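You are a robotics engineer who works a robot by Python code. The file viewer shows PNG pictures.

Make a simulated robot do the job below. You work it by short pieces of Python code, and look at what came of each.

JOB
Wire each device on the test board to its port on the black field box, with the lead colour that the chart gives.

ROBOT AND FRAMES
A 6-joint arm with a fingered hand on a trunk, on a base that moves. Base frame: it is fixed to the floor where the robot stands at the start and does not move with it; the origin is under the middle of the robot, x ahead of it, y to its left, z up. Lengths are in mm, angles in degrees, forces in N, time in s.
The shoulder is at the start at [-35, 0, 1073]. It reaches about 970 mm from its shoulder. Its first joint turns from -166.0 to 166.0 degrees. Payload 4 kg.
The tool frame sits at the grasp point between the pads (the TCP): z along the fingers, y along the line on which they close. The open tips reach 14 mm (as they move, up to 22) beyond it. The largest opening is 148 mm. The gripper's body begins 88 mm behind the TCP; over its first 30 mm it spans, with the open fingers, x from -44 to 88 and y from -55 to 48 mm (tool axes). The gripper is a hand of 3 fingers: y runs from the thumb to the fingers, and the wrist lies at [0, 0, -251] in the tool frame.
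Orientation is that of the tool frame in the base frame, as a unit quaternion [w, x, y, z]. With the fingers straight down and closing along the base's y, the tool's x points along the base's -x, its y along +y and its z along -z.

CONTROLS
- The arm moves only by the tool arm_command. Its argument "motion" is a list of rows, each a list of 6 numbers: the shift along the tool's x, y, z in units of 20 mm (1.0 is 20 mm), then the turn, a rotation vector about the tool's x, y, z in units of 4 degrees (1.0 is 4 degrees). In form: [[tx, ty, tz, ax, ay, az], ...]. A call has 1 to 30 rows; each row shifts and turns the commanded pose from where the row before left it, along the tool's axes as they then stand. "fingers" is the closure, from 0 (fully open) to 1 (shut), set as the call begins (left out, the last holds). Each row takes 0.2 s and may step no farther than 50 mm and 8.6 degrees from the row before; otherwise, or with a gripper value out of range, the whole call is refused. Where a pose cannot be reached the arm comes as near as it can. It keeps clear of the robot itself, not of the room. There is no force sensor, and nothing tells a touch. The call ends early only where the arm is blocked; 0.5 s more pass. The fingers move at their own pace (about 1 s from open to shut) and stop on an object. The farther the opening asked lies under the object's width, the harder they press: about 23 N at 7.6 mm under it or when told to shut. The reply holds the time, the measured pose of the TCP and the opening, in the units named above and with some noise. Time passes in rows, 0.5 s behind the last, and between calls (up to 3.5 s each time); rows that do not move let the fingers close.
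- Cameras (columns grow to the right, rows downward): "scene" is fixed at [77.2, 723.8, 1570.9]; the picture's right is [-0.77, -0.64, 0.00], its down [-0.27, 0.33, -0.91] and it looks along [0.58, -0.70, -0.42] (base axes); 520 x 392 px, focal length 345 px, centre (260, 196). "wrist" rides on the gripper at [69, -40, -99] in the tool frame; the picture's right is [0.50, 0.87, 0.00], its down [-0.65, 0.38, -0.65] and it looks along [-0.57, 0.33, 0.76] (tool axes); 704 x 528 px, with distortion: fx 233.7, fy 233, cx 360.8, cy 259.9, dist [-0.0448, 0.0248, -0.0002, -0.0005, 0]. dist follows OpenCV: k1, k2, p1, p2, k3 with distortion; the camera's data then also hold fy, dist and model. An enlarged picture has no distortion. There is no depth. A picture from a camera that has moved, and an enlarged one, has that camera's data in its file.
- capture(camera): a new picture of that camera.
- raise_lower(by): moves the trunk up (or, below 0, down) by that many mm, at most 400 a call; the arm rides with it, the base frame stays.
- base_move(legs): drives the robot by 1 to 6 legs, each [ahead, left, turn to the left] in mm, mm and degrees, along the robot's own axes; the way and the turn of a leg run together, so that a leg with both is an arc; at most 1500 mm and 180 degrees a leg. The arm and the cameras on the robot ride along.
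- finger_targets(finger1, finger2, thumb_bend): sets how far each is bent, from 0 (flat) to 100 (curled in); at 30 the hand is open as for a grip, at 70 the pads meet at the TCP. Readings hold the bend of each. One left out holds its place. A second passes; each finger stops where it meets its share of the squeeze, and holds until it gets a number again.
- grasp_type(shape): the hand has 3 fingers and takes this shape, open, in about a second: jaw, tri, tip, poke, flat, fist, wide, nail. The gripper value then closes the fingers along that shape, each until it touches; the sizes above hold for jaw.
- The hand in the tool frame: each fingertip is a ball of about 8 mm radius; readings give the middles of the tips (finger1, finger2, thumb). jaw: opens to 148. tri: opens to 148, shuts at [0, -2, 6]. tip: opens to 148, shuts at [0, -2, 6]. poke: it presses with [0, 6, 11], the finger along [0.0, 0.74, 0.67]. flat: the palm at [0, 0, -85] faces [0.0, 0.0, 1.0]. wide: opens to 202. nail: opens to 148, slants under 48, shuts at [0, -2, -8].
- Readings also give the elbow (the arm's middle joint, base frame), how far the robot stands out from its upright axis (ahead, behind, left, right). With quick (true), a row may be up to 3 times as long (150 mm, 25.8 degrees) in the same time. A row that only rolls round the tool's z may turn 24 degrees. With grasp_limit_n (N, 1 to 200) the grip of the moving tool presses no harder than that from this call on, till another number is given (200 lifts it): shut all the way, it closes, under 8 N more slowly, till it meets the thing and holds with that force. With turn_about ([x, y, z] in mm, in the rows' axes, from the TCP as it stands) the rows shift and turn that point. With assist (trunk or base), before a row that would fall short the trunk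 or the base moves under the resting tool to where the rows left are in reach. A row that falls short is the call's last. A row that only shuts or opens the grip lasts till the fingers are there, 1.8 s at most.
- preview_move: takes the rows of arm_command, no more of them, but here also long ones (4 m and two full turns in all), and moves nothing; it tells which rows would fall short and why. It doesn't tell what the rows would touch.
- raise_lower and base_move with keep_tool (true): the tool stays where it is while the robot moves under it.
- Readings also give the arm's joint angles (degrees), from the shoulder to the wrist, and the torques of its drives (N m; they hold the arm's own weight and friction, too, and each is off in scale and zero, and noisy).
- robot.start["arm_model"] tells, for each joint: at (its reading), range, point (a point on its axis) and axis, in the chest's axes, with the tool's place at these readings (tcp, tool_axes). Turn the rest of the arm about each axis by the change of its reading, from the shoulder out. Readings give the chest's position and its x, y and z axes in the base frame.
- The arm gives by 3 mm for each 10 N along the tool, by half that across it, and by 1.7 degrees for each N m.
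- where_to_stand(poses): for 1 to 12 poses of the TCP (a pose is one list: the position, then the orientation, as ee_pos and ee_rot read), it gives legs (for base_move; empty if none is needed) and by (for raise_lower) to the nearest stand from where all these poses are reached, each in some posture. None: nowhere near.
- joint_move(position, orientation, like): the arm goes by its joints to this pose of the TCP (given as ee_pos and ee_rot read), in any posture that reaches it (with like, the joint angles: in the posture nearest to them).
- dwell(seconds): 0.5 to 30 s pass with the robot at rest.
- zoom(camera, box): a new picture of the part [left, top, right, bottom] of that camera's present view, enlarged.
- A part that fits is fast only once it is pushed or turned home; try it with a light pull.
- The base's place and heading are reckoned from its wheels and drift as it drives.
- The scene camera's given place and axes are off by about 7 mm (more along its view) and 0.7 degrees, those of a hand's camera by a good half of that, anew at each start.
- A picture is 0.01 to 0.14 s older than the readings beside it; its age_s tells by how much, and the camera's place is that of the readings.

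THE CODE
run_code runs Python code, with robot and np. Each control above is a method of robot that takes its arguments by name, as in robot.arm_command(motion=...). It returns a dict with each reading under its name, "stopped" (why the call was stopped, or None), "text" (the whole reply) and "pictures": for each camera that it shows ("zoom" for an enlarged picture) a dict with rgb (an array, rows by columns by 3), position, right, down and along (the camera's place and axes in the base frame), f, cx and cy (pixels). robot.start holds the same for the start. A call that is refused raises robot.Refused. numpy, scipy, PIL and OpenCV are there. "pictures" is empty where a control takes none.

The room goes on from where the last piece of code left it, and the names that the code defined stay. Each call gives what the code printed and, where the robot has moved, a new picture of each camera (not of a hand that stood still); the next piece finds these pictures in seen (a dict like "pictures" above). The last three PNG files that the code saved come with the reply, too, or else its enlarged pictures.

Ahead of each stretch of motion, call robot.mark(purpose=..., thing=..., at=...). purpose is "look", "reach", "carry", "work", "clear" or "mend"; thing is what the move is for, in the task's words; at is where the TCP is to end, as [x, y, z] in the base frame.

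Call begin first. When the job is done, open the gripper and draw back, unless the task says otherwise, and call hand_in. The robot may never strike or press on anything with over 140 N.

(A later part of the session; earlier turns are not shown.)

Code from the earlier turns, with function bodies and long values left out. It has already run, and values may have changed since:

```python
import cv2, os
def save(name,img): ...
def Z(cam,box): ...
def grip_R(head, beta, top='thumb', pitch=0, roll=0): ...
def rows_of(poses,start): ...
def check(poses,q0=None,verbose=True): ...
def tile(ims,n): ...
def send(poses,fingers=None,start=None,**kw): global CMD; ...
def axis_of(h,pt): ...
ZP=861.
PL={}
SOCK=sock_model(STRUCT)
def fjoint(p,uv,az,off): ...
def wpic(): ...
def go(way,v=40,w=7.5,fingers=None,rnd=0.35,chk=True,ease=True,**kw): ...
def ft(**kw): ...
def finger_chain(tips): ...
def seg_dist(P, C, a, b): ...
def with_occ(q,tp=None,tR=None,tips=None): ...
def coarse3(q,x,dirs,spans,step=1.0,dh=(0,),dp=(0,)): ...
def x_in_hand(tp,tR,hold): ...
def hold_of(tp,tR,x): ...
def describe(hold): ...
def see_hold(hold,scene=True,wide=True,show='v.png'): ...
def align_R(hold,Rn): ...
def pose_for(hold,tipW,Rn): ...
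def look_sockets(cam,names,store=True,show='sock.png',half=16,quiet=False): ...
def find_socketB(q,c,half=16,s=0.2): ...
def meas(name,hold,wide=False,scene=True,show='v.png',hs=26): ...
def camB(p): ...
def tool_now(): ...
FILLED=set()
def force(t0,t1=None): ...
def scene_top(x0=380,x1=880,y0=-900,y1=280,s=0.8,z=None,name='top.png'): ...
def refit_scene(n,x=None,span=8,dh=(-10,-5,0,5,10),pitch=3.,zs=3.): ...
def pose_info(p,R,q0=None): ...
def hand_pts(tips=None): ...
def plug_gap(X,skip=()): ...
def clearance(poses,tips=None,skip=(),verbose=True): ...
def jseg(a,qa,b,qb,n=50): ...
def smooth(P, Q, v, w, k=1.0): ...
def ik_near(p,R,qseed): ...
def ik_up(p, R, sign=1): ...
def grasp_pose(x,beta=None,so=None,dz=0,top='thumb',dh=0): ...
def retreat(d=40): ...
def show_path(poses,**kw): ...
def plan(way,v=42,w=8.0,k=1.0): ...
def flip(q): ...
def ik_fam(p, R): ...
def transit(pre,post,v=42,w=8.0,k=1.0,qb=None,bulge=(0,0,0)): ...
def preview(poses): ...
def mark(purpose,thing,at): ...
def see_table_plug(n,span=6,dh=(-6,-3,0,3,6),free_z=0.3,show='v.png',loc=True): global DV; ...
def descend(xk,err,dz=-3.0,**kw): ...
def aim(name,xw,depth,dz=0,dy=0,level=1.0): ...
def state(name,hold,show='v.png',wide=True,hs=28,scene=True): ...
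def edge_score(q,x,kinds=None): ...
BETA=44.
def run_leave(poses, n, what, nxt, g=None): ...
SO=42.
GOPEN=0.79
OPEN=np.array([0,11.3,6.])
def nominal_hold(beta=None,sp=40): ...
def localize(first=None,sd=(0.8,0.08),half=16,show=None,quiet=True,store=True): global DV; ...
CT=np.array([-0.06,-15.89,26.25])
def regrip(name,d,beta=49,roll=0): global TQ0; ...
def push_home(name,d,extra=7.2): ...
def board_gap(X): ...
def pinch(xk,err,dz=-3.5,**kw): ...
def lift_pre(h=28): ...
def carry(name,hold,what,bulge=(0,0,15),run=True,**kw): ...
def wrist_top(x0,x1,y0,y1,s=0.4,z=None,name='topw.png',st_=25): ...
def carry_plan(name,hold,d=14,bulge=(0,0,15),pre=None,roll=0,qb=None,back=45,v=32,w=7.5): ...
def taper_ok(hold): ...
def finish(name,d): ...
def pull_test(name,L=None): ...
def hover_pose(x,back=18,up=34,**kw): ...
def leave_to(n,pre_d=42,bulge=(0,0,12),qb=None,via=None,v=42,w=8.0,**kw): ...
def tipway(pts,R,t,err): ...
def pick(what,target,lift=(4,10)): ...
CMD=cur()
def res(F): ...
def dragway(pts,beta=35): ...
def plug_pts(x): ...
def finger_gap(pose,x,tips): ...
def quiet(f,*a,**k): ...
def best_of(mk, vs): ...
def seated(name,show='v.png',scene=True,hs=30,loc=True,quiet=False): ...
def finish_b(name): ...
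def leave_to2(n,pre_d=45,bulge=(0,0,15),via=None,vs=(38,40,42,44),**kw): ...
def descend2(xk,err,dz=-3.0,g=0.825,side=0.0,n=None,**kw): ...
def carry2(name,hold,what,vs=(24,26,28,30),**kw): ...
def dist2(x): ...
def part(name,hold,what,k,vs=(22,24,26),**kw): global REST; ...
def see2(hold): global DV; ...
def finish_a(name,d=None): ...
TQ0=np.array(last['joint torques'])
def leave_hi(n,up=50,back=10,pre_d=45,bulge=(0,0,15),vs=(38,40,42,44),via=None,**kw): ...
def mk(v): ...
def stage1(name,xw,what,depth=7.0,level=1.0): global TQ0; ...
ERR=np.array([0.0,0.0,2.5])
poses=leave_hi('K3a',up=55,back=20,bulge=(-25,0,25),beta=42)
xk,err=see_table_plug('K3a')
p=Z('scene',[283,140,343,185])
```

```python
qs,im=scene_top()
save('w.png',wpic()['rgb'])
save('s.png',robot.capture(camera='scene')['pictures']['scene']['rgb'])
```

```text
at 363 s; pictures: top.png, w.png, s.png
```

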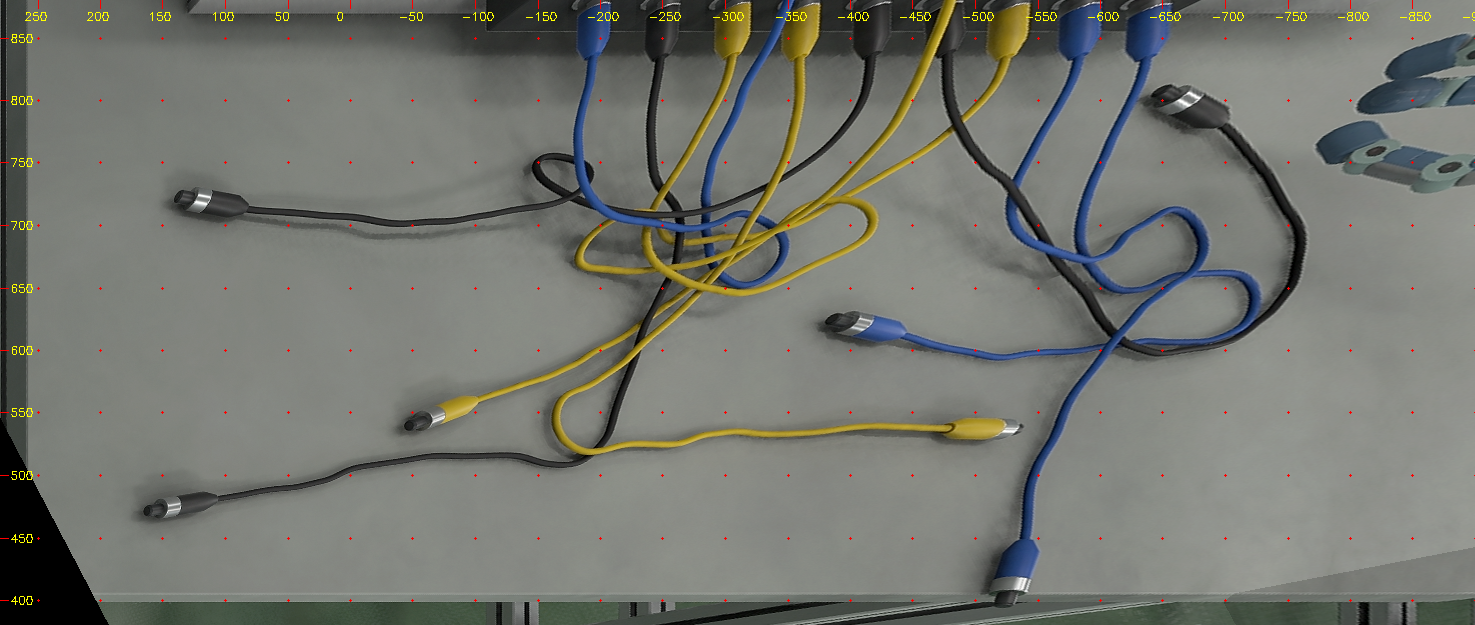

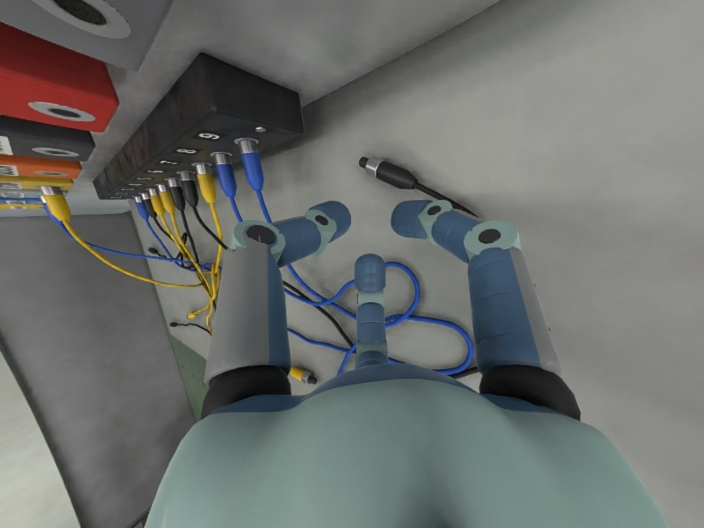

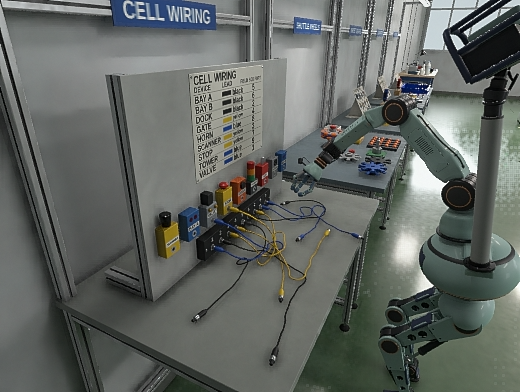

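```python
print(xk,err,CMD[0],PL, OPEN,CT,SO,BETA,GOPEN)
for beta,dh in((46,-12),(47,-10),(48,-9),(48,-10),(50,-8)):
    pg,Rg=grasp_pose(np.r_[xk[:2],ZP,xk[3],0.],dz=-3.3,beta=beta,dh=dh,so=42.5);a=axis_of(xk[3],0)
    poses=plan([(pg-err+[0,0,15]-2*a,Rg),(pg-err,Rg)],v=11,w=4,k=0.5)
    print(beta,dh,len(poses));check(poses);clearance([(p+err,R) for p,R in poses])
```

```text
[ 799.93 -667.07  854.14   60.82    0.31] [ 0.78 -1.6   2.  ] [ 748.4  -694.6   919.69] {'K1a': array([722.02, 123.78, 855.17,  82.84,   0.02]), 'K1b': array([692.19, 144.55, 856.59,  92.39,  -8.17]), 'K2a': array([515.61, 112.67, 861.  ,  94.33,  -0.02]), 'K2b': array([475.02, 146.04, 855.17,  96.7 ,   0.02]), 'B1a': array([ 701.36, -132.17,  855.17,  -21.32,    0.  ]), 'B1b': array([ 571.36, -116.3 ,  855.17, -124.63,    0.01]), 'B2a': array([ 670.13, -451.07,  855.67,   79.81,   -0.17]), 'B2b': array([ 620.6 , -405.14,  855.17,   77.02,   -0.  ]), 'B3a': array([ 770.26, -467.96,  855.43,   46.45,    0.41]), 'B3b': array([ 414.72, -528.4 ,  855.17,  162.06,    0.02]), 'K3a': array([ 800.  , -668.  ,  855.17,   60.  ,    0.  ]), 'K3b': array([ 746.81, -639.68,  854.98,   51.99,    0.34]), 'Y1a': array([544.99, -33.18, 855.17,  99.89,   0.01]), 'Y1b': array([495.21,  -3.07, 855.17,  93.07,   0.01]), 'Y2a': array([ 639.36, -405.89,  855.79,  -49.96,    0.33]), 'Y2b': array([ 574.97, -434.41,  855.38,  -88.49,   -0.11]), 'Y3a': array([ 536.46, -511.01,  855.17,  -91.52,    0.01]), 'Y3b': array([ 474.85, -508.18,  855.51, -114.35,    0.55])} [ 0.  11.3  6. ] [ -0.06 -15.89  26.25] 42.0 44.0 0.79
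46 -12 8
ik ok True n 8 end [15. 45.  0. 82. 71. 46. 63.] min [15. 33.  0. 82. 65. 43. 63.] max [16. 45.  0. 92. 71. 46. 70.] maxstep 2.0
clearance {'board': (9.5, 'cam', 6), 'table': (-7.4, 'tip', 7), 'plugs': (98.1, 'tip', 6)}
47 -10 8
ik ok True n 8 end [16. 46.  0. 81. 70. 48. 62.] min [16. 33.  0. 81. 65. 44. 62.] max [16. 46.  0. 92. 70. 49. 70.] maxstep 2.2
clearance {'board': (8.3, 'cam', 5), 'table': (-7.4, 'tip', 7), 'plugs': (97.8, 'tip', 6)}
48 -9 8
ik ok True n 8 end [16. 46.  0. 80. 71. 50. 60.] min [16. 33.  0. 80. 65. 44. 60.] max [16. 46.  0. 92. 71. 50. 70.] maxstep 2.3
clearance {'board': (8.2, 'cam', 5), 'table': (-7.4, 'tip', 7), 'plugs': (97.9, 'tip', 6)}
48 -10 8
ik ok True n 8 end [16. 46.  0. 81. 72. 49. 60.] min [16. 33.  0. 81. 65. 44. 60.] max [16. 46.  0. 92. 72. 49. 70.] maxstep 2.2
clearance {'board': (9.6, 'cam', 5), 'table': (-7.4, 'tip', 7), 'plugs': (98.1, 'tip', 6)}
50 -8 8
ik ok True n 8 end [17. 47.  0. 80. 73. 52. 58.] min [16. 33.  0. 80. 65. 44. 58.] max [17. 47.  0. 92. 73. 52. 70.] maxstep 2.4
clearance {'board': (9.4, 'cam', 5), 'table': (-7.4, 'tip', 7), 'plugs': (98.2, 'tip', 6)}
at 363 s; pictures: none, as the robot has not moved
```

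```python
mark('reach','black lead of port 6, free plug',grasp_pose(xk,beta=47,dh=-10)[0])
ok=descend2(xk,err,n='K3a',beta=47,dh=-10,dz=-3.3,g=0.825);print(ok)
```

```text
t 364.7 stop None B [ 791.07 -682.74  865.76] err [ 0.79 -0.2   3.53] [ 0.02 -0.14  0.28] w 25.8 bend [64.0, 64.0, 63.0] q [15.8, 45.7, 0.0, 79.6, 69.7, 48.6, 62.6]
[[18.4, 10.6, 4.5], [-17.7, 10.2, 5.6], [0.2, -21.5, 6.0]] [array([ 801.5, -697.4,  855.6]), array([ 774.1, -673.9,  855.1])] [-0.68 -0.27  4.18]
K3a [ 797.96 -667.05  855.17   61.08   -0.93] [(85, 127)] moved [-1.97  0.02  1.03  0.26 -1.24] tool err [-0.68 -0.27  4.18]
hold c [-3.4  -3.71 20.48] beta 48.0 yaw -9.9 pinch at s=41.2 off axis [0.09 0.11 0.12]
True
at 365 s; pictures: scene, wrist, v.png
```

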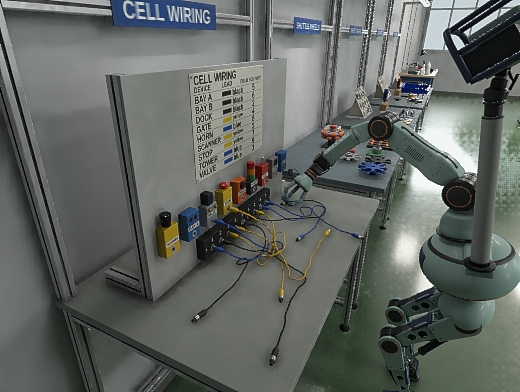

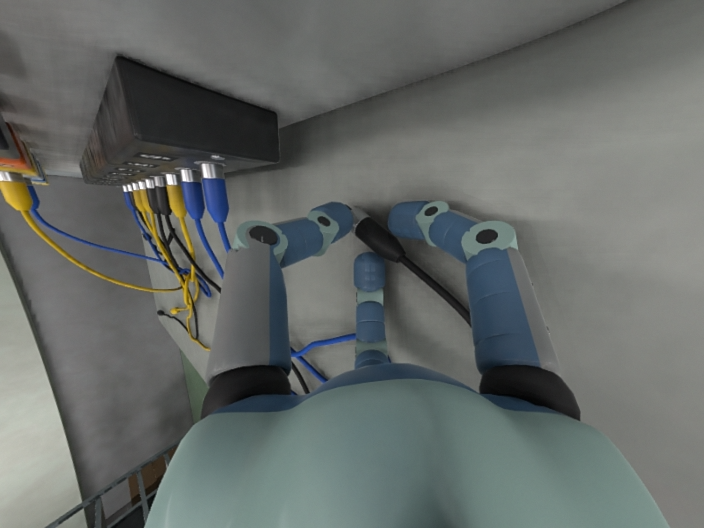

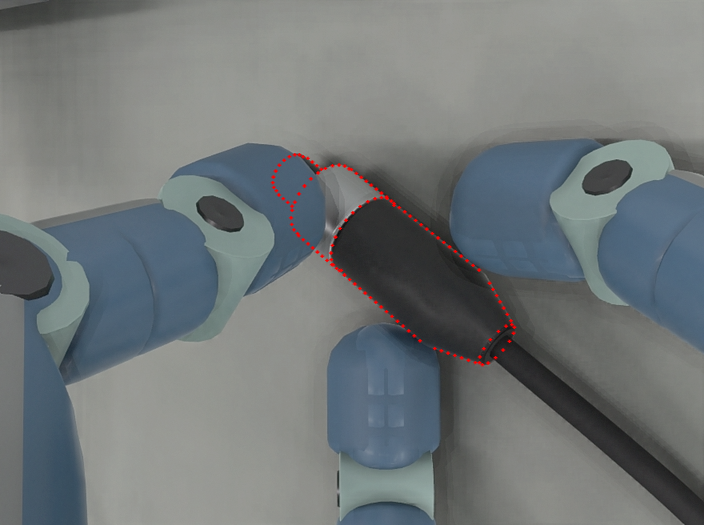

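```python
hold,xw=pick('black plug of port 6 to BAY B','BAY B')
```

```text
t 365.6 bend [66.0, 66.0, 63.0] w 16.4 tips [[14.4, 7.2, 5.6], [-15.0, 6.0, 4.7], [0.2, -21.5, 6.0]] None
t 366.3 stop None B [ 791.8  -682.19  873.96] err [1.53 0.35 1.73] [-0.06 -0.05  0.17] w 16.9 bend [66.0, 66.0, 63.0] q [15.8, 44.9, 0.0, 79.8, 69.1, 48.9, 63.6]
t 367.2 bend [68.0, 69.0, 63.0] w 13.3 tips [[13.0, 4.1, 5.3], [-12.1, 0.1, 4.2], [0.2, -21.5, 6.0]] None
plug [ 803.31 -665.52  869.44   51.87    4.66] [(61, 129)]
hold c [ -0.67 -10.71  17.81] beta 42.4 yaw -0.9 pinch at s=38.3 off axis [ 0.84 -0.69 -0.74]
at 367 s; pictures: scene, wrist, v.png
```

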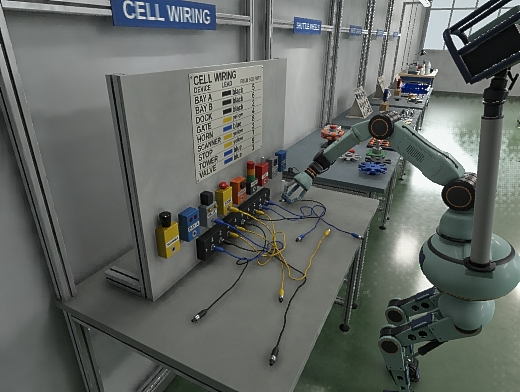

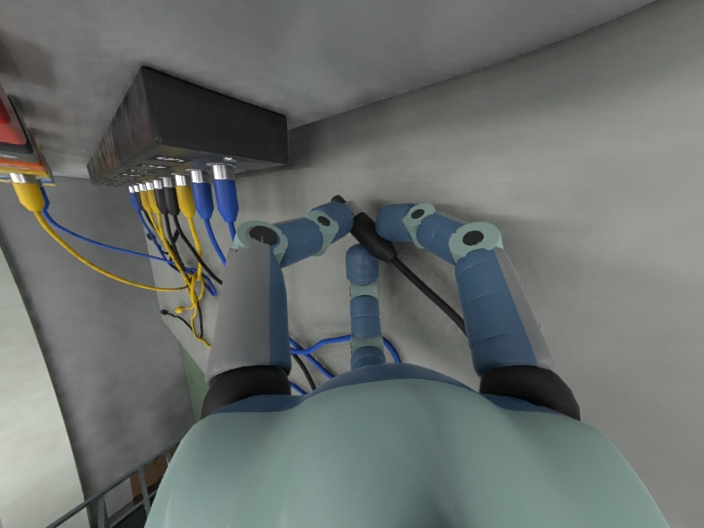

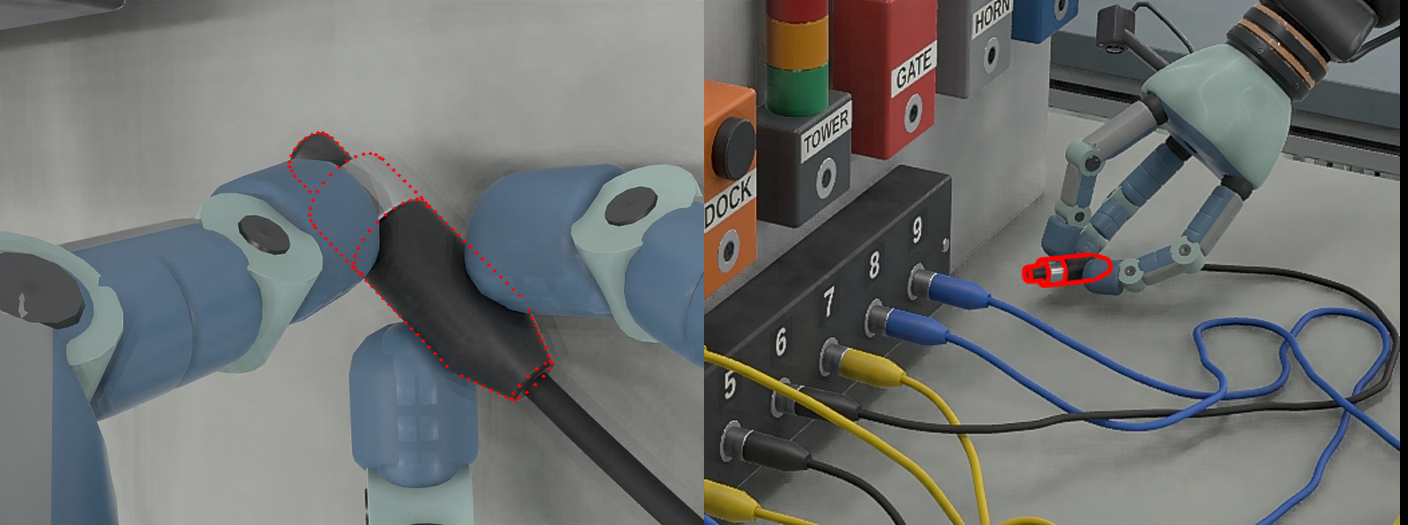

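```python
def lift_pre(h=28): return [(CMD[0]+LIFT*h/28,CMD[1])]
LIFT=np.array([-8.,-3,28])
for roll in (0,6,10,12):
    print('roll',roll)
    try:
        ps=carry('BAY B',hold,'',bulge=(0,0,15),run=False,roll=roll,v=26,w=7.5)
    except Exception as e: print(e)
```

```text
roll 0
ik ok True n 12 end [  9.  22.   0.  95.  32.  13. 143.] min [ 9. 18.  0. 80. 32. 12. 64.] max [ 16.  45.   0. 103.  69.  49. 143.] maxstep 12.1
clearance {'board': (8.1, 'cam', 0), 'table': (11.2, 'tip', 0), 'plugs': (96.2, 'tip', 0)}
[[ 789. -683.  877.   16.   44.   80.   69.   49.   64.]
 [ 781. -689.  906.   16.   39.   84.   67.   47.   68.]
 [ 770. -704.  945.   15.   31.   90.   62.   38.   83.]
 [ 760. -719.  975.   13.   24.   96.   57.   28.   99.]
 [ 749. -735.  997.   11.   19.  102.   52.   17.  116.]
 [ 775. -746. 1008.   10.   20.   98.   36.   12.  140.]]
roll 6
ik ok True n 12 end [ 12.  22.   0.  94.  48.  18. 131.] min [12. 18.  0. 80. 48. 17. 64.] max [ 16.  45.   0. 102.  69.  49. 131.] maxstep 9.8
clearance {'board': (8.1, 'cam', 0), 'table': (11.2, 'tip', 0), 'plugs': (96.2, 'tip', 0)}
[[ 789. -683.  877.   16.   44.   80.   69.   49.   64.]
 [ 781. -689.  906.   16.   40.   84.   68.   47.   68.]
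 [ 770. -704.  945.   16.   31.   91.   66.   39.   81.]
 [ 759. -720.  976.   15.   24.   97.   64.   31.   94.]
 [ 749. -736.  998.   14.   19.  102.   62.   22.  108.]
 [ 775. -746. 1008.   12.   21.   97.   51.   17.  127.]]
roll 10
ik ok True n 12 end [ 13.  23.   0.  94.  55.  21. 126.] min [13. 19.  0. 80. 55. 21. 64.] max [ 16.  45.   0. 102.  69.  49. 126.] maxstep 8.8
clearance {'board': (8.1, 'cam', 0), 'table': (11.2, 'tip', 0), 'plugs': (96.2, 'tip', 0)}
[[ 789. -683.  877.   16.   44.   80.   69.   49.   64.]
 [ 781. -689.  906.   16.   40.   84.   68.   48.   68.]
 [ 770. -704.  945.   16.   32.   91.   68.   40.   80.]
 [ 759. -720.  976.   16.   25.   97.   67.   33.   92.]
 [ 749. -737.  998.   15.   20.  101.   66.   25.  105.]
 [ 775. -747. 1008.   13.   21.   97.   58.   21.  123.]]
roll 12
ik ok True n 12 end [ 14.  23.   0.  94.  58.  23. 124.] min [14. 19.  0. 80. 58. 23. 64.] max [ 16.  45.   0. 101.  69.  49. 124.] maxstep 8.5
clearance {'board': (8.1, 'cam', 0), 'table': (11.2, 'tip', 0), 'plugs': (96.2, 'tip', 0)}
[[ 789. -683.  877.   16.   44.   80.   69.   49.   64.]
 [ 781. -689.  906.   16.   40.   84.   68.   48.   68.]
 [ 770. -705.  946.   16.   32.   91.   68.   41.   80.]
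 [ 759. -721.  976.   16.   25.   96.   68.   34.   92.]
 [ 749. -737.  998.   15.   20.  101.   68.   27.  105.]
 [ 775. -747. 1008.   14.   22.   96.   61.   23.  121.]]
at 367 s; pictures: none, as the robot has not moved
```

```python
Rn=grip_R(0,49,roll=8);print(ik_fam(SOCK['BAY B']+[-15,0,0]-Rn@CT-ERR,Rn))
hold,xa,xb=carry2('BAY B',hold,'black plug of port 6 to BAY B',vs=(22,24,26),bulge=(0,0,15),roll=8)
LIFT=np.array([0.,0,28])
qs,im=scene_top(380,880,-900,-300)
```

```text
(array([12.37, 22.89,  0.  , 97.93, 85.  , 16.09, 94.45]), True)
ok True min j5 2.5 step 9.1 v 22 n 14
ik ok True n 14 end [ 12.  23.   0.  94.  52.  19. 128.] min [12. 19.  0. 80. 52. 19. 64.] max [ 16.  45.   0. 102.  69.  49. 128.] maxstep 9.1
clearance {'board': (8.0, 'cam', 0), 'table': (10.5, 'tip', 0), 'plugs': (96.2, 'tip', 0)}
[[ 789. -683.  876.   16.   44.   80.   69.   49.   64.]
 [ 782. -687.  901.   16.   41.   83.   68.   48.   66.]
 [ 773. -700.  935.   16.   34.   89.   67.   42.   76.]
 [ 764. -713.  964.   16.   27.   94.   66.   35.   87.]
 [ 755. -727.  986.   15.   22.   99.   65.   28.   99.]
 [ 747. -740. 1002.   14.   19.  102.   64.   21.  110.]
 [ 777. -746. 1008.   12.   21.   96.   54.   19.  125.]]
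t 370.5 stop None B [ 789.01 -745.08 1009.46] err [1.93 1.4  1.13] [-0.04  0.05 -0.08] w 13.3 bend [68.0, 69.0, 63.0] q [12.3, 22.6, 0.0, 93.9, 51.0, 19.7, 128.8]
[[13.0, 4.1, 5.3], [-12.1, 0.1, 4.2], [0.2, -21.5, 6.0]]
localize ['BAY B'] [ 0.45 -0.61 -0.04 -0.01 -0.01 -0.02] rms 0.04
wrist: tip [-14.02  -0.32  -0.12] ang [-0.07  0.3 ] [(62, 129)]
both: tip [-14.03  -0.32  -0.12] ang [-0.01  0.24] [(62, 129), (55, 131)]
hold c [ -0.32 -10.97  17.25] beta 42.1 yaw -0.9 pinch at s=38.1 off axis [ 0.48 -0.36 -0.38]
[0.17 0.14 1.74]
at 370 s; pictures: scene, wrist, v.png, top.png
```

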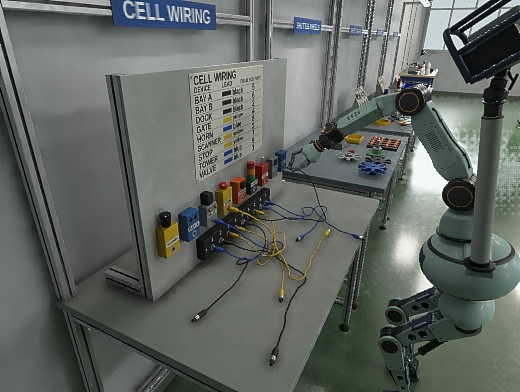

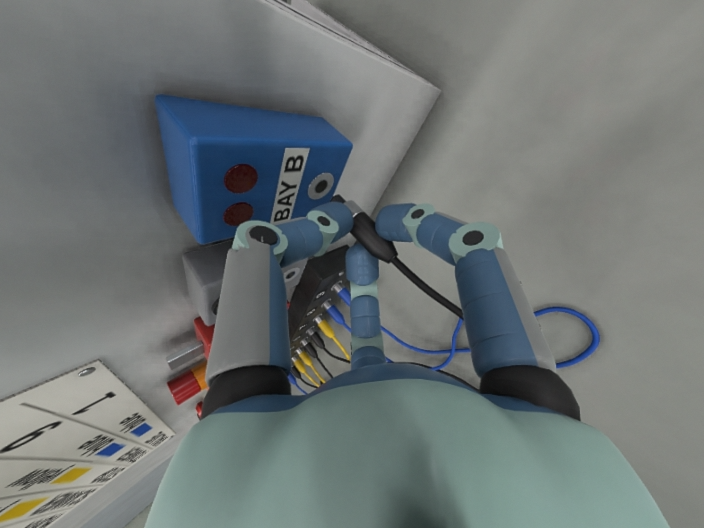

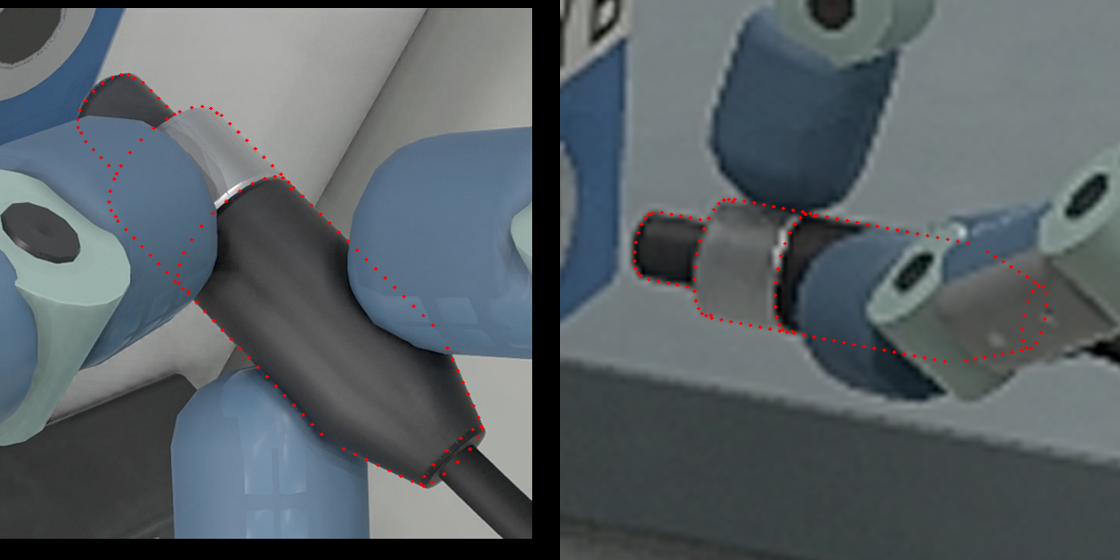

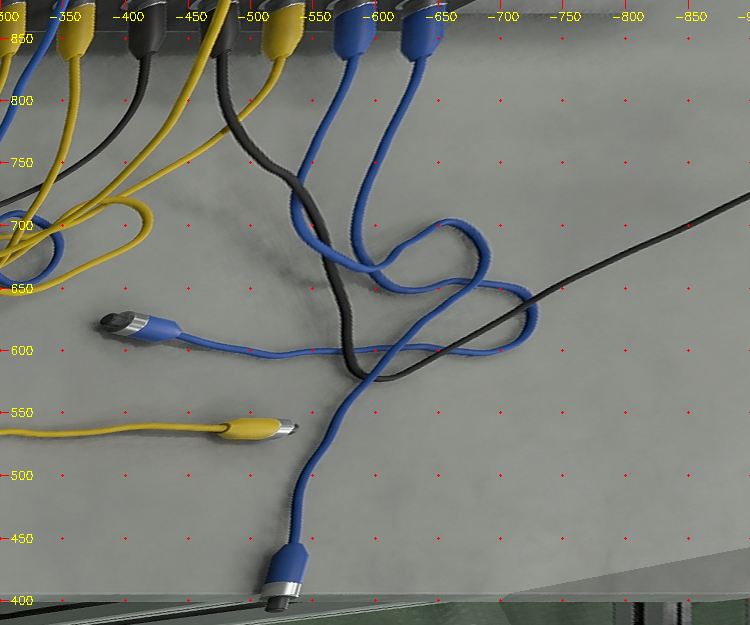

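```python
d,xw,hold=stage1('BAY B',xb,'black plug into BAY B',depth=8.3,level=0.9)
```

```text
clearance {'board': (3.4, 'tip', 0), 'table': (141.0, 'tip', 0), 'plugs': (180.2, 'j3', 0)}
t 372.6 stop None B [ 807.95 -745.59 1010.16] err [-1.47  0.58  1.56] [ 0.04 -0.1  -0.05] w 14.9 bend [67.0, 68.0, 63.0] q [11.8, 25.3, 0.0, 89.0, 45.8, 20.9, 134.5]
localize ['HORN'] [ 0.25 -0.39 -0.5  -0.02  0.   -0.01] rms 0.06
SEATED depth 4.5 (scan 4.1) off [0.03 0.07] ang [0.03 1.17] [(57, 129), (39, 131)] force [ 4.26 -0.18  0.83] tool err [-1.83  0.04  1.98]
hold c [-0.26 -9.2  16.45] beta 41.1 yaw -1.0 pinch at s=38.8 off axis [-0.57  0.15  0.16]
tips [[12.6, 6.8, 4.4], [-13.6, 3.4, 4.1], [0.2, -21.5, 6.0]] [67.0, 68.0, 63.0]
at 373 s; pictures: scene, wrist, v.png
```

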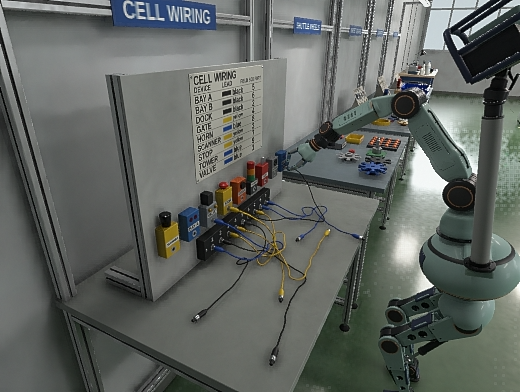

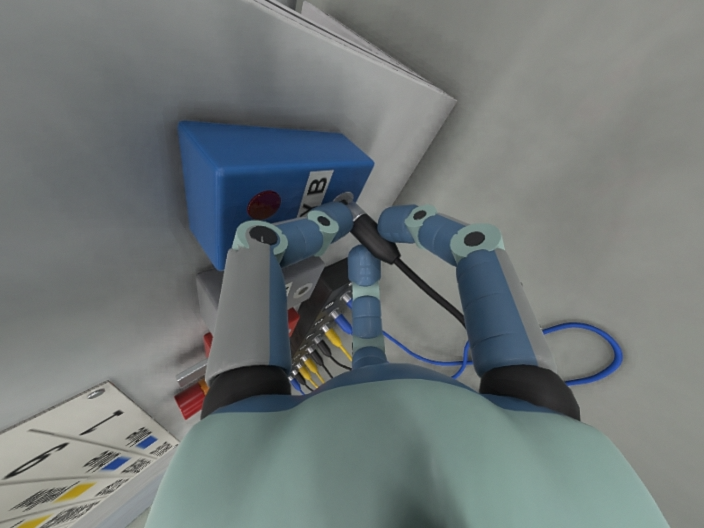

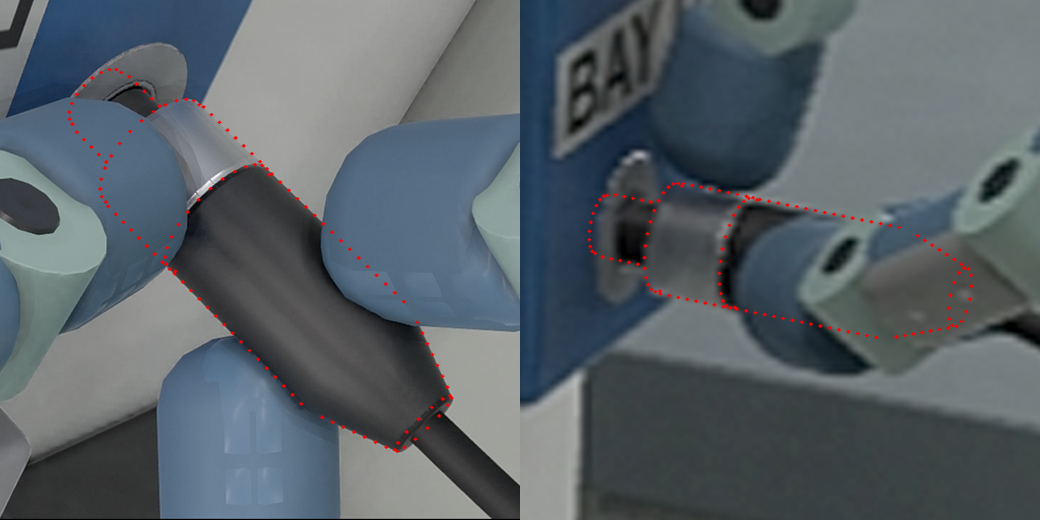

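```python
send([(CMD[0]+[1.8,0,0],CMD[1])]);print(force(TQ0))
d,xw,hold=regrip('BAY B',4.8,roll=8)
```

```text
t 373.1 stop None B [ 809.94 -747.26 1010.66] err [-1.29 -1.09  2.06] [ 0.04 -0.1  -0.05] w 15.5 bend [67.0, 68.0, 63.0] q [11.8, 25.5, 0.0, 88.6, 45.4, 21.0, 135.0]
[ 3.91 -0.86  2.11]
t 374.5 stop None B [ 794.96 -747.83 1009.16] err [-0.61 -1.75  1.49] [ 0.11 -0.13  0.12] w 29.1 bend [63.0, 63.0, 62.0] q [12.6, 22.9, 0.0, 97.8, 84.7, 16.4, 94.8]
localize ['HORN'] [ 0.06  0.26  0.58  0.02 -0.01  0.  ] rms 0.06
SEATED depth 5.1 (scan 5.7) off [-0.03  0.25] ang [-0.99  3.73] [(72, 127), (78, 131)] force [0. 0. 0.] tool err [ 0.99 -0.39  1.11]
hold c [ -0.74 -15.62  25.63] beta 45.2 yaw 0.5 pinch at s=52.6 off axis [1.04 3.79 3.74]
tips [[18.9, 11.7, 6.7], [-18.9, 10.5, 5.8], [0.2, -22.5, 6.5]] [63.0, 63.0, 62.0]
at 374 s; pictures: scene, wrist, v0.png
```

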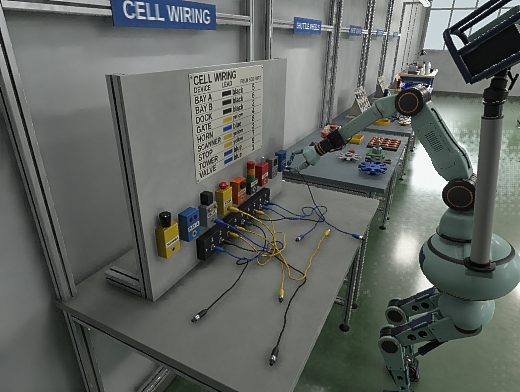

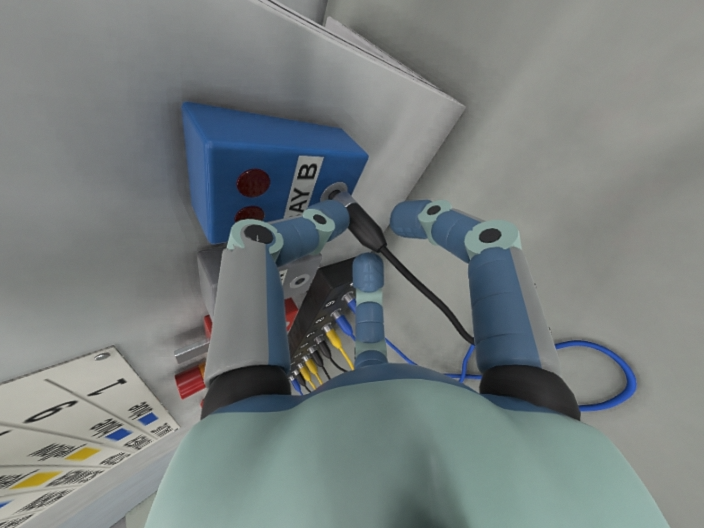

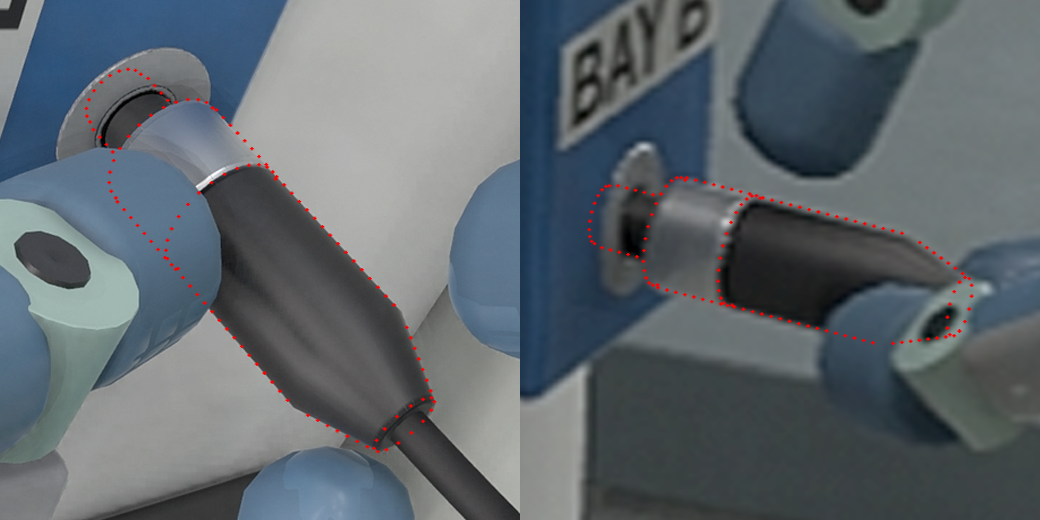

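```python
d,xw,hold=finish_a('BAY B',4.7)
if d>9.3: d,xw,hold=pull_test('BAY B',L=8.5)
```

```text
t 376.2 bend [70.0, 70.0, 66.0] w 8.4 tips [[10.5, 4.7, 1.7], [-11.6, 5.2, 3.5], [0.0, -15.2, 5.6]] None
localize ['HORN'] [ 0.49 -0.44 -0.32 -0.02 -0.   -0.02] rms 0.06
SEATED depth 4.7 (scan 4.9) off [-0.05  0.04] ang [-1.16  0.31] [(34, 127), (60, 131)] force [ 1.15 -0.19 -2.57] tool err [0.83 1.35 1.32]
hold c [  0.79 -16.13  24.82] beta 48.8 yaw 1.1 pinch at s=50.6 off axis [-0.75  0.91  0.81]
tips [[10.5, 4.7, 1.7], [-11.6, 5.2, 3.5], [0.0, -15.2, 5.6]] [70.0, 70.0, 66.0]
taper 50.6 -1.2 -0.7
t 377.6 stop None B [ 804.01 -746.26 1009.06] err [-4.15 -0.17  1.39] [0.16 0.05 0.05] w 11.2 bend [69.0, 69.0, 66.0] q [12.3, 24.0, 0.0, 95.7, 80.8, 16.4, 98.9]
localize ['HORN'] [-0.48  0.01 -0.39 -0.01  0.01  0.01] rms 0.02
SEATED depth 10.8 (scan 10.9) off [0.13 0.35] ang [0.92 2.18] [(24, 127), (42, 131)] force [11.21 -0.45 -0.37] tool err [-5.13 -1.17  2.82]
hold c [ -0.85 -14.34  25.7 ] beta 46.9 yaw -1.1 pinch at s=52.7 off axis [ 0.08 -0.67 -0.62]
tips [[11.4, 7.3, 1.4], [-11.7, 7.3, 1.1], [-0.3, -17.3, 6.9]] [69.0, 69.0, 66.0]
t 378.8 stop None B [ 803.03 -746.55 1008.36] err [ 3.36 -0.46  0.69] [ 0.12 -0.31  0.03] w 7.8 bend [70.0, 69.0, 66.0] q [12.4, 23.5, 0.0, 96.8, 84.0, 16.3, 95.7]
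localize ['HORN'] [ 0.18 -0.31 -0.41 -0.02  0.   -0.01] rms 0.05
SEATED depth 10.4 (scan 10.1) off [0.06 0.22] ang [0.43 1.55] [(35, 127), (43, 131)] force [-2.92  0.01 -4.29] tool err [ 2.16 -0.2   1.82]
hold c [ -0.17 -15.58  25.62] beta 47.8 yaw -0.6 pinch at s=51.9 off axis [-0.95  0.21  0.18]
tips [[9.8, 5.9, 1.6], [-11.4, 6.2, 2.7], [0.1, -14.0, 4.4]] [70.0, 69.0, 66.0]
at 379 s; pictures: scene, wrist, v1.png, v0.png, v.png
```

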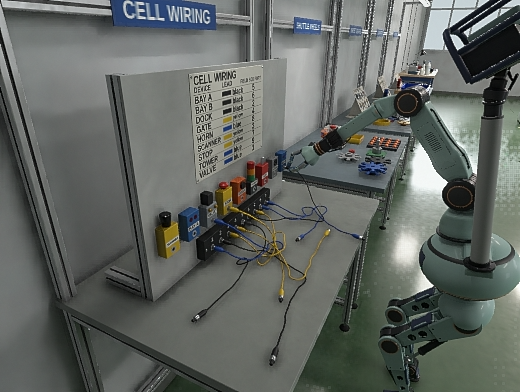

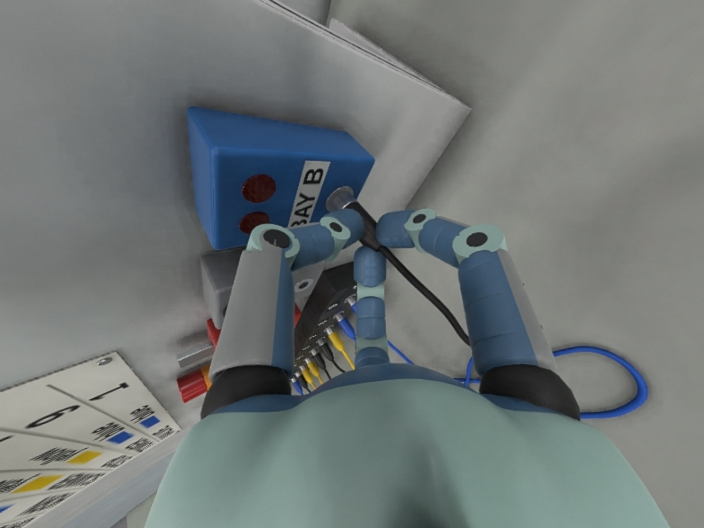

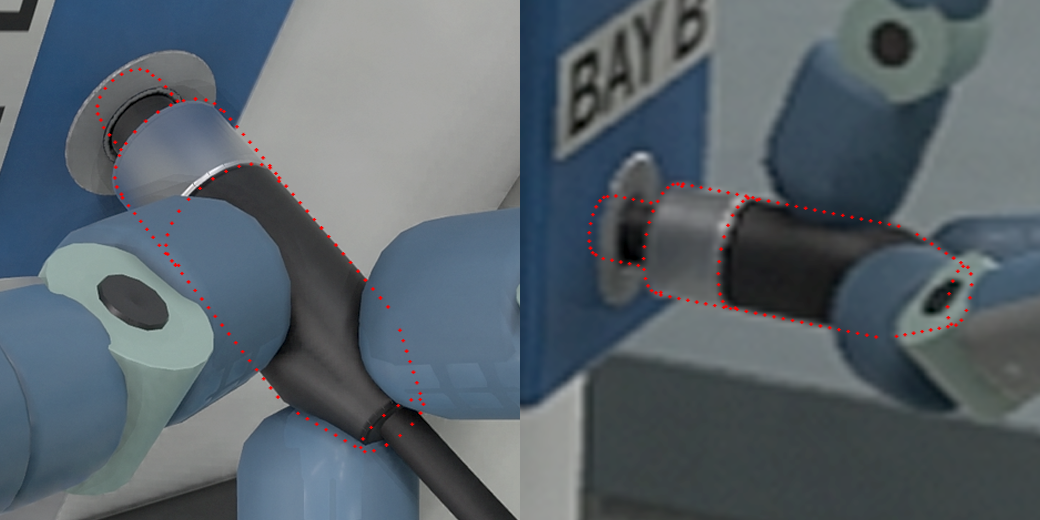

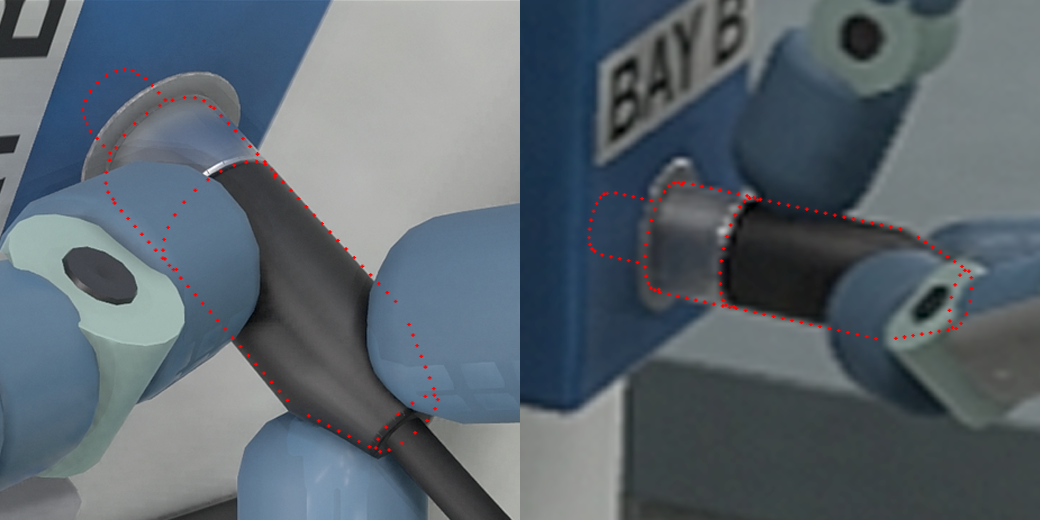

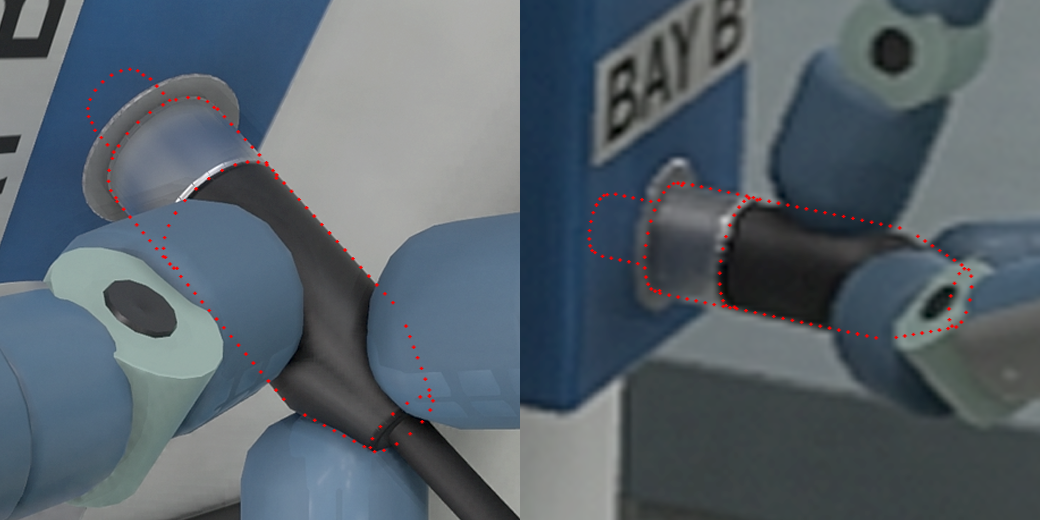

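```python
FILLED.add('BAY B')
ims=[refit_scene('B3b'),refit_scene('B2b'),refit_scene('Y3a')]
save('v.png',tile(ims,3))
qs,im=scene_top(380,880,-900,-300)
for beta in (41,43):
    pg,Rg=grasp_pose(PL['B3b'],beta=beta);print(pg,ik_fam(pg,Rg))
poses=leave_to2('B3b',pre_d=50,bulge=(0,0,25),beta=42)
```

```text
B3b [ 410.92 -524.88  855.17  164.72    0.01] [(100, 145)]
B2b [ 620.75 -405.09  855.17   77.12   -0.  ] [(120, 143)]
Y3a [ 536.94 -511.83  855.17  -90.83    0.02] [(96, 117)]
[ 427.71 -529.47  867.11] (array([-10.39,  31.67,   0.  , 105.68,  15.68,  71.64,  15.62]), True)
[ 428.12 -529.58  867.26] (array([-10.03,  32.95,   0.  , 104.26,  16.03,  73.77,  15.25]), True)
ok True min j5 2.5 step 5.1 v 38 n 27
ik ok True n 27 end [ -9.  31.   0. 101.  15.  78.  16.] min [-9.  9.  0. 97. 15. 16. 16.] max [ 16.  31.   0. 111.  84.  80.  99.] maxstep 5.1
clearance {'board': (16.8, 'tip', 0), 'table': (31.4, 'tip', 26), 'plugs': (177.5, 'j2', 0)}
[[ 800. -746. 1008.   12.   23.   97.   84.   16.   96.]
 [ 757. -745. 1042.   14.   15.  104.   77.   19.   99.]
 [ 725. -725. 1040.   15.   13.  107.   70.   26.   91.]
 [ 695. -705. 1033.   15.   11.  109.   64.   31.   83.]
 [ 666. -684. 1026.   15.   10.  110.   58.   37.   75.]
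 [ 638. -665. 1017.   15.    9.  111.   53.   43.   67.]
 [ 610. -646. 1007.   14.   10.  111.   47.   49.   60.]
 [ 583. -627.  995.   12.   11.  110.   42.   54.   53.]
 [ 558. -609.  982.    9.   13.  109.   36.   59.   46.]
 [ 533. -592.  968.    6.   16.  107.   31.   64.   39.]
 [ 509. -576.  953.    3.   19.  105.   27.   69.   33.]
 [ 486. -560.  938.   -2.   23.  103.   22.   74.   26.]
 [ 464. -545.  924.   -6.   27.  101.   17.   78.   20.]
 [ 445. -534.  897.   -9.   31.  101.   15.   78.   16.]]
at 379 s; pictures: v.png, top.png
```

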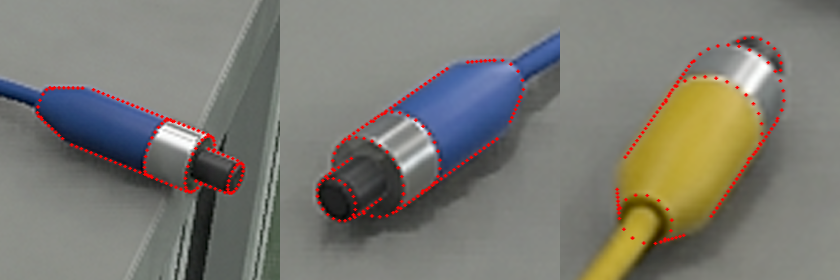

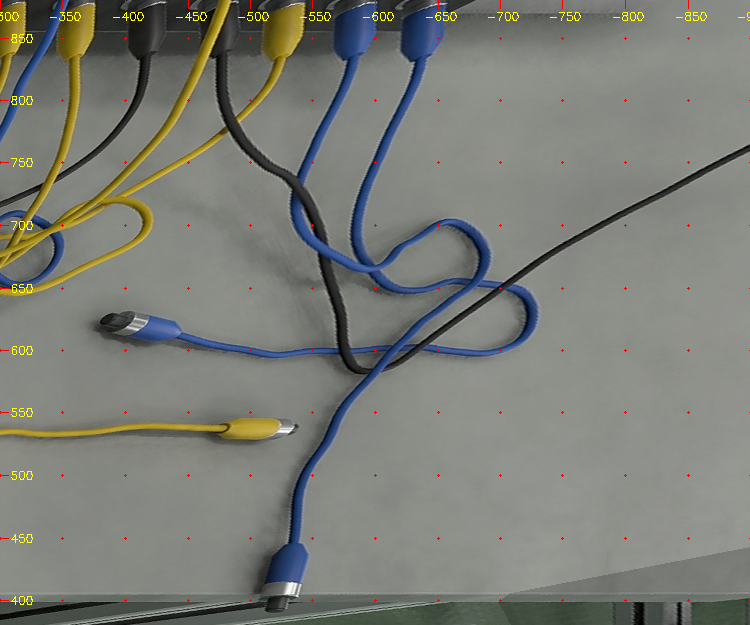

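```python
pv=robot.preview_move(motion=rows_of(poses,CMD));print(pv['text'][:400])
xk,err=run_leave(poses,'B3b','BAY B','blue lead of port 8, free plug',g=0.81)
```

```text
every row is in reach
fingertips at the last pose, as now bent (base frame): [[552.0, -409.0, 896.0], [550.0, -430.0, 895.0], [535.0, -418.0, 906.0]]
t 386.0 stop None B [ 446.32 -533.92  897.06] err [1.04 0.34 0.37] [ 0.02 -0.14 -0.03] w 27.7 bend [63.0, 63.0, 62.0] q [-9.5, 30.6, 0.0, 101.1, 15.1, 78.0, 16.5]
[[19.2, 11.0, 6.5], [-18.7, 11.6, 6.3], [-0.7, -21.5, 6.2]]
B3b [ 411.69 -525.07  855.93  165.3    -0.3 ] [(95, 129)] moved [ 0.77 -0.19  0.76  0.59 -0.3 ] tool err [ 0.54 -0.46  2.25]
at 386 s; pictures: scene, wrist, v.png
```

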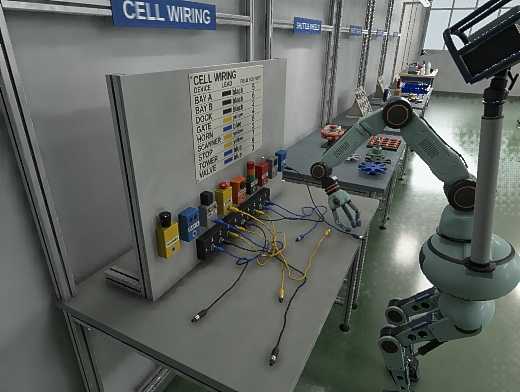

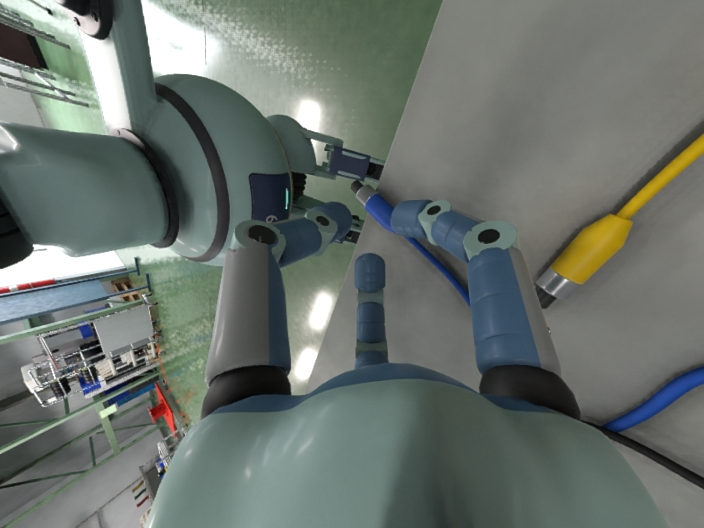

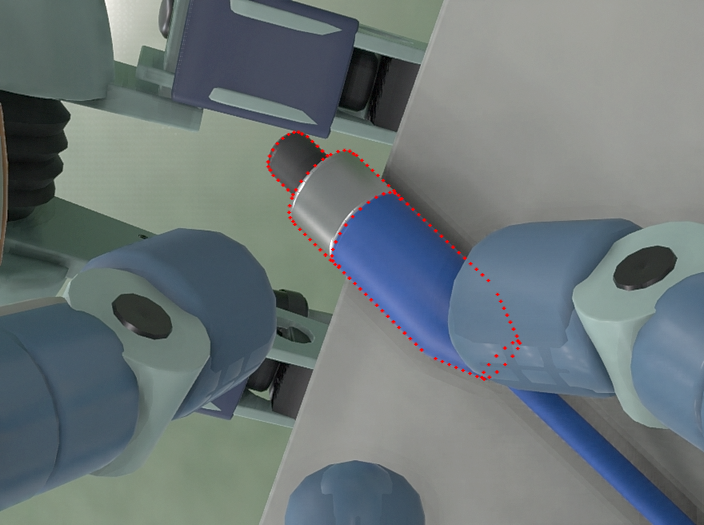

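```python
ok=descend2(xk,err,n='B3b',beta=42,dz=-3.3,g=0.825);print(ok)
if ok: hold,xw=pick('blue plug of port 8 to HORN','HORN')
```

```text
t 387.5 stop None B [ 431.74 -530.38  864.16] err [ 3.07 -1.18  2.52] [ 0.03 -0.33 -0.03] w 26.1 bend [64.0, 64.0, 63.0] q [-10.3, 32.9, 0.0, 104.3, 15.6, 72.6, 15.3]
[[18.1, 8.2, 5.5], [-16.9, 9.6, 4.8], [0.7, -20.5, 6.1]] [array([ 437.5, -512.6,  854.4]), array([ 430. , -546.8,  854. ])] [ 1.86 -0.28  2.35]
B3b [ 412.54 -523.52  854.8   165.26   -0.46] [(83, 129)] moved [ 0.85  1.54 -1.13 -0.04 -0.16] tool err [ 1.86 -0.28  2.35]
hold c [ 1.13 -7.96 19.46] beta 42.3 yaw -0.1 pinch at s=42.1 off axis [-0.58  0.51  0.56]
True
t 388.5 bend [67.0, 67.0, 63.0] w 14.8 tips [[13.5, 5.6, 5.1], [-12.5, 6.2, 5.5], [0.7, -20.5, 6.1]] None
t 389.3 stop None B [ 429.83 -529.75  873.36] err [ 1.16 -0.55  1.72] [-0.1  -0.4  -0.07] w 15.5 bend [67.0, 67.0, 63.0] q [-10.5, 31.9, 0.0, 104.4, 15.5, 73.4, 15.6]
t 390.1 bend [68.0, 69.0, 63.0] w 12.0 tips [[13.8, 3.0, 5.2], [-12.4, 2.1, 3.6], [0.7, -20.5, 6.1]] None
plug [ 408.34 -523.02  868.13  163.25    1.41] [(70, 129)]
hold c [  0.91 -12.8   18.75] beta 40.5 yaw 2.0 pinch at s=41.0 off axis [ 0.51 -0.6  -0.73]
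at 390 s; pictures: scene, wrist, v.png
```

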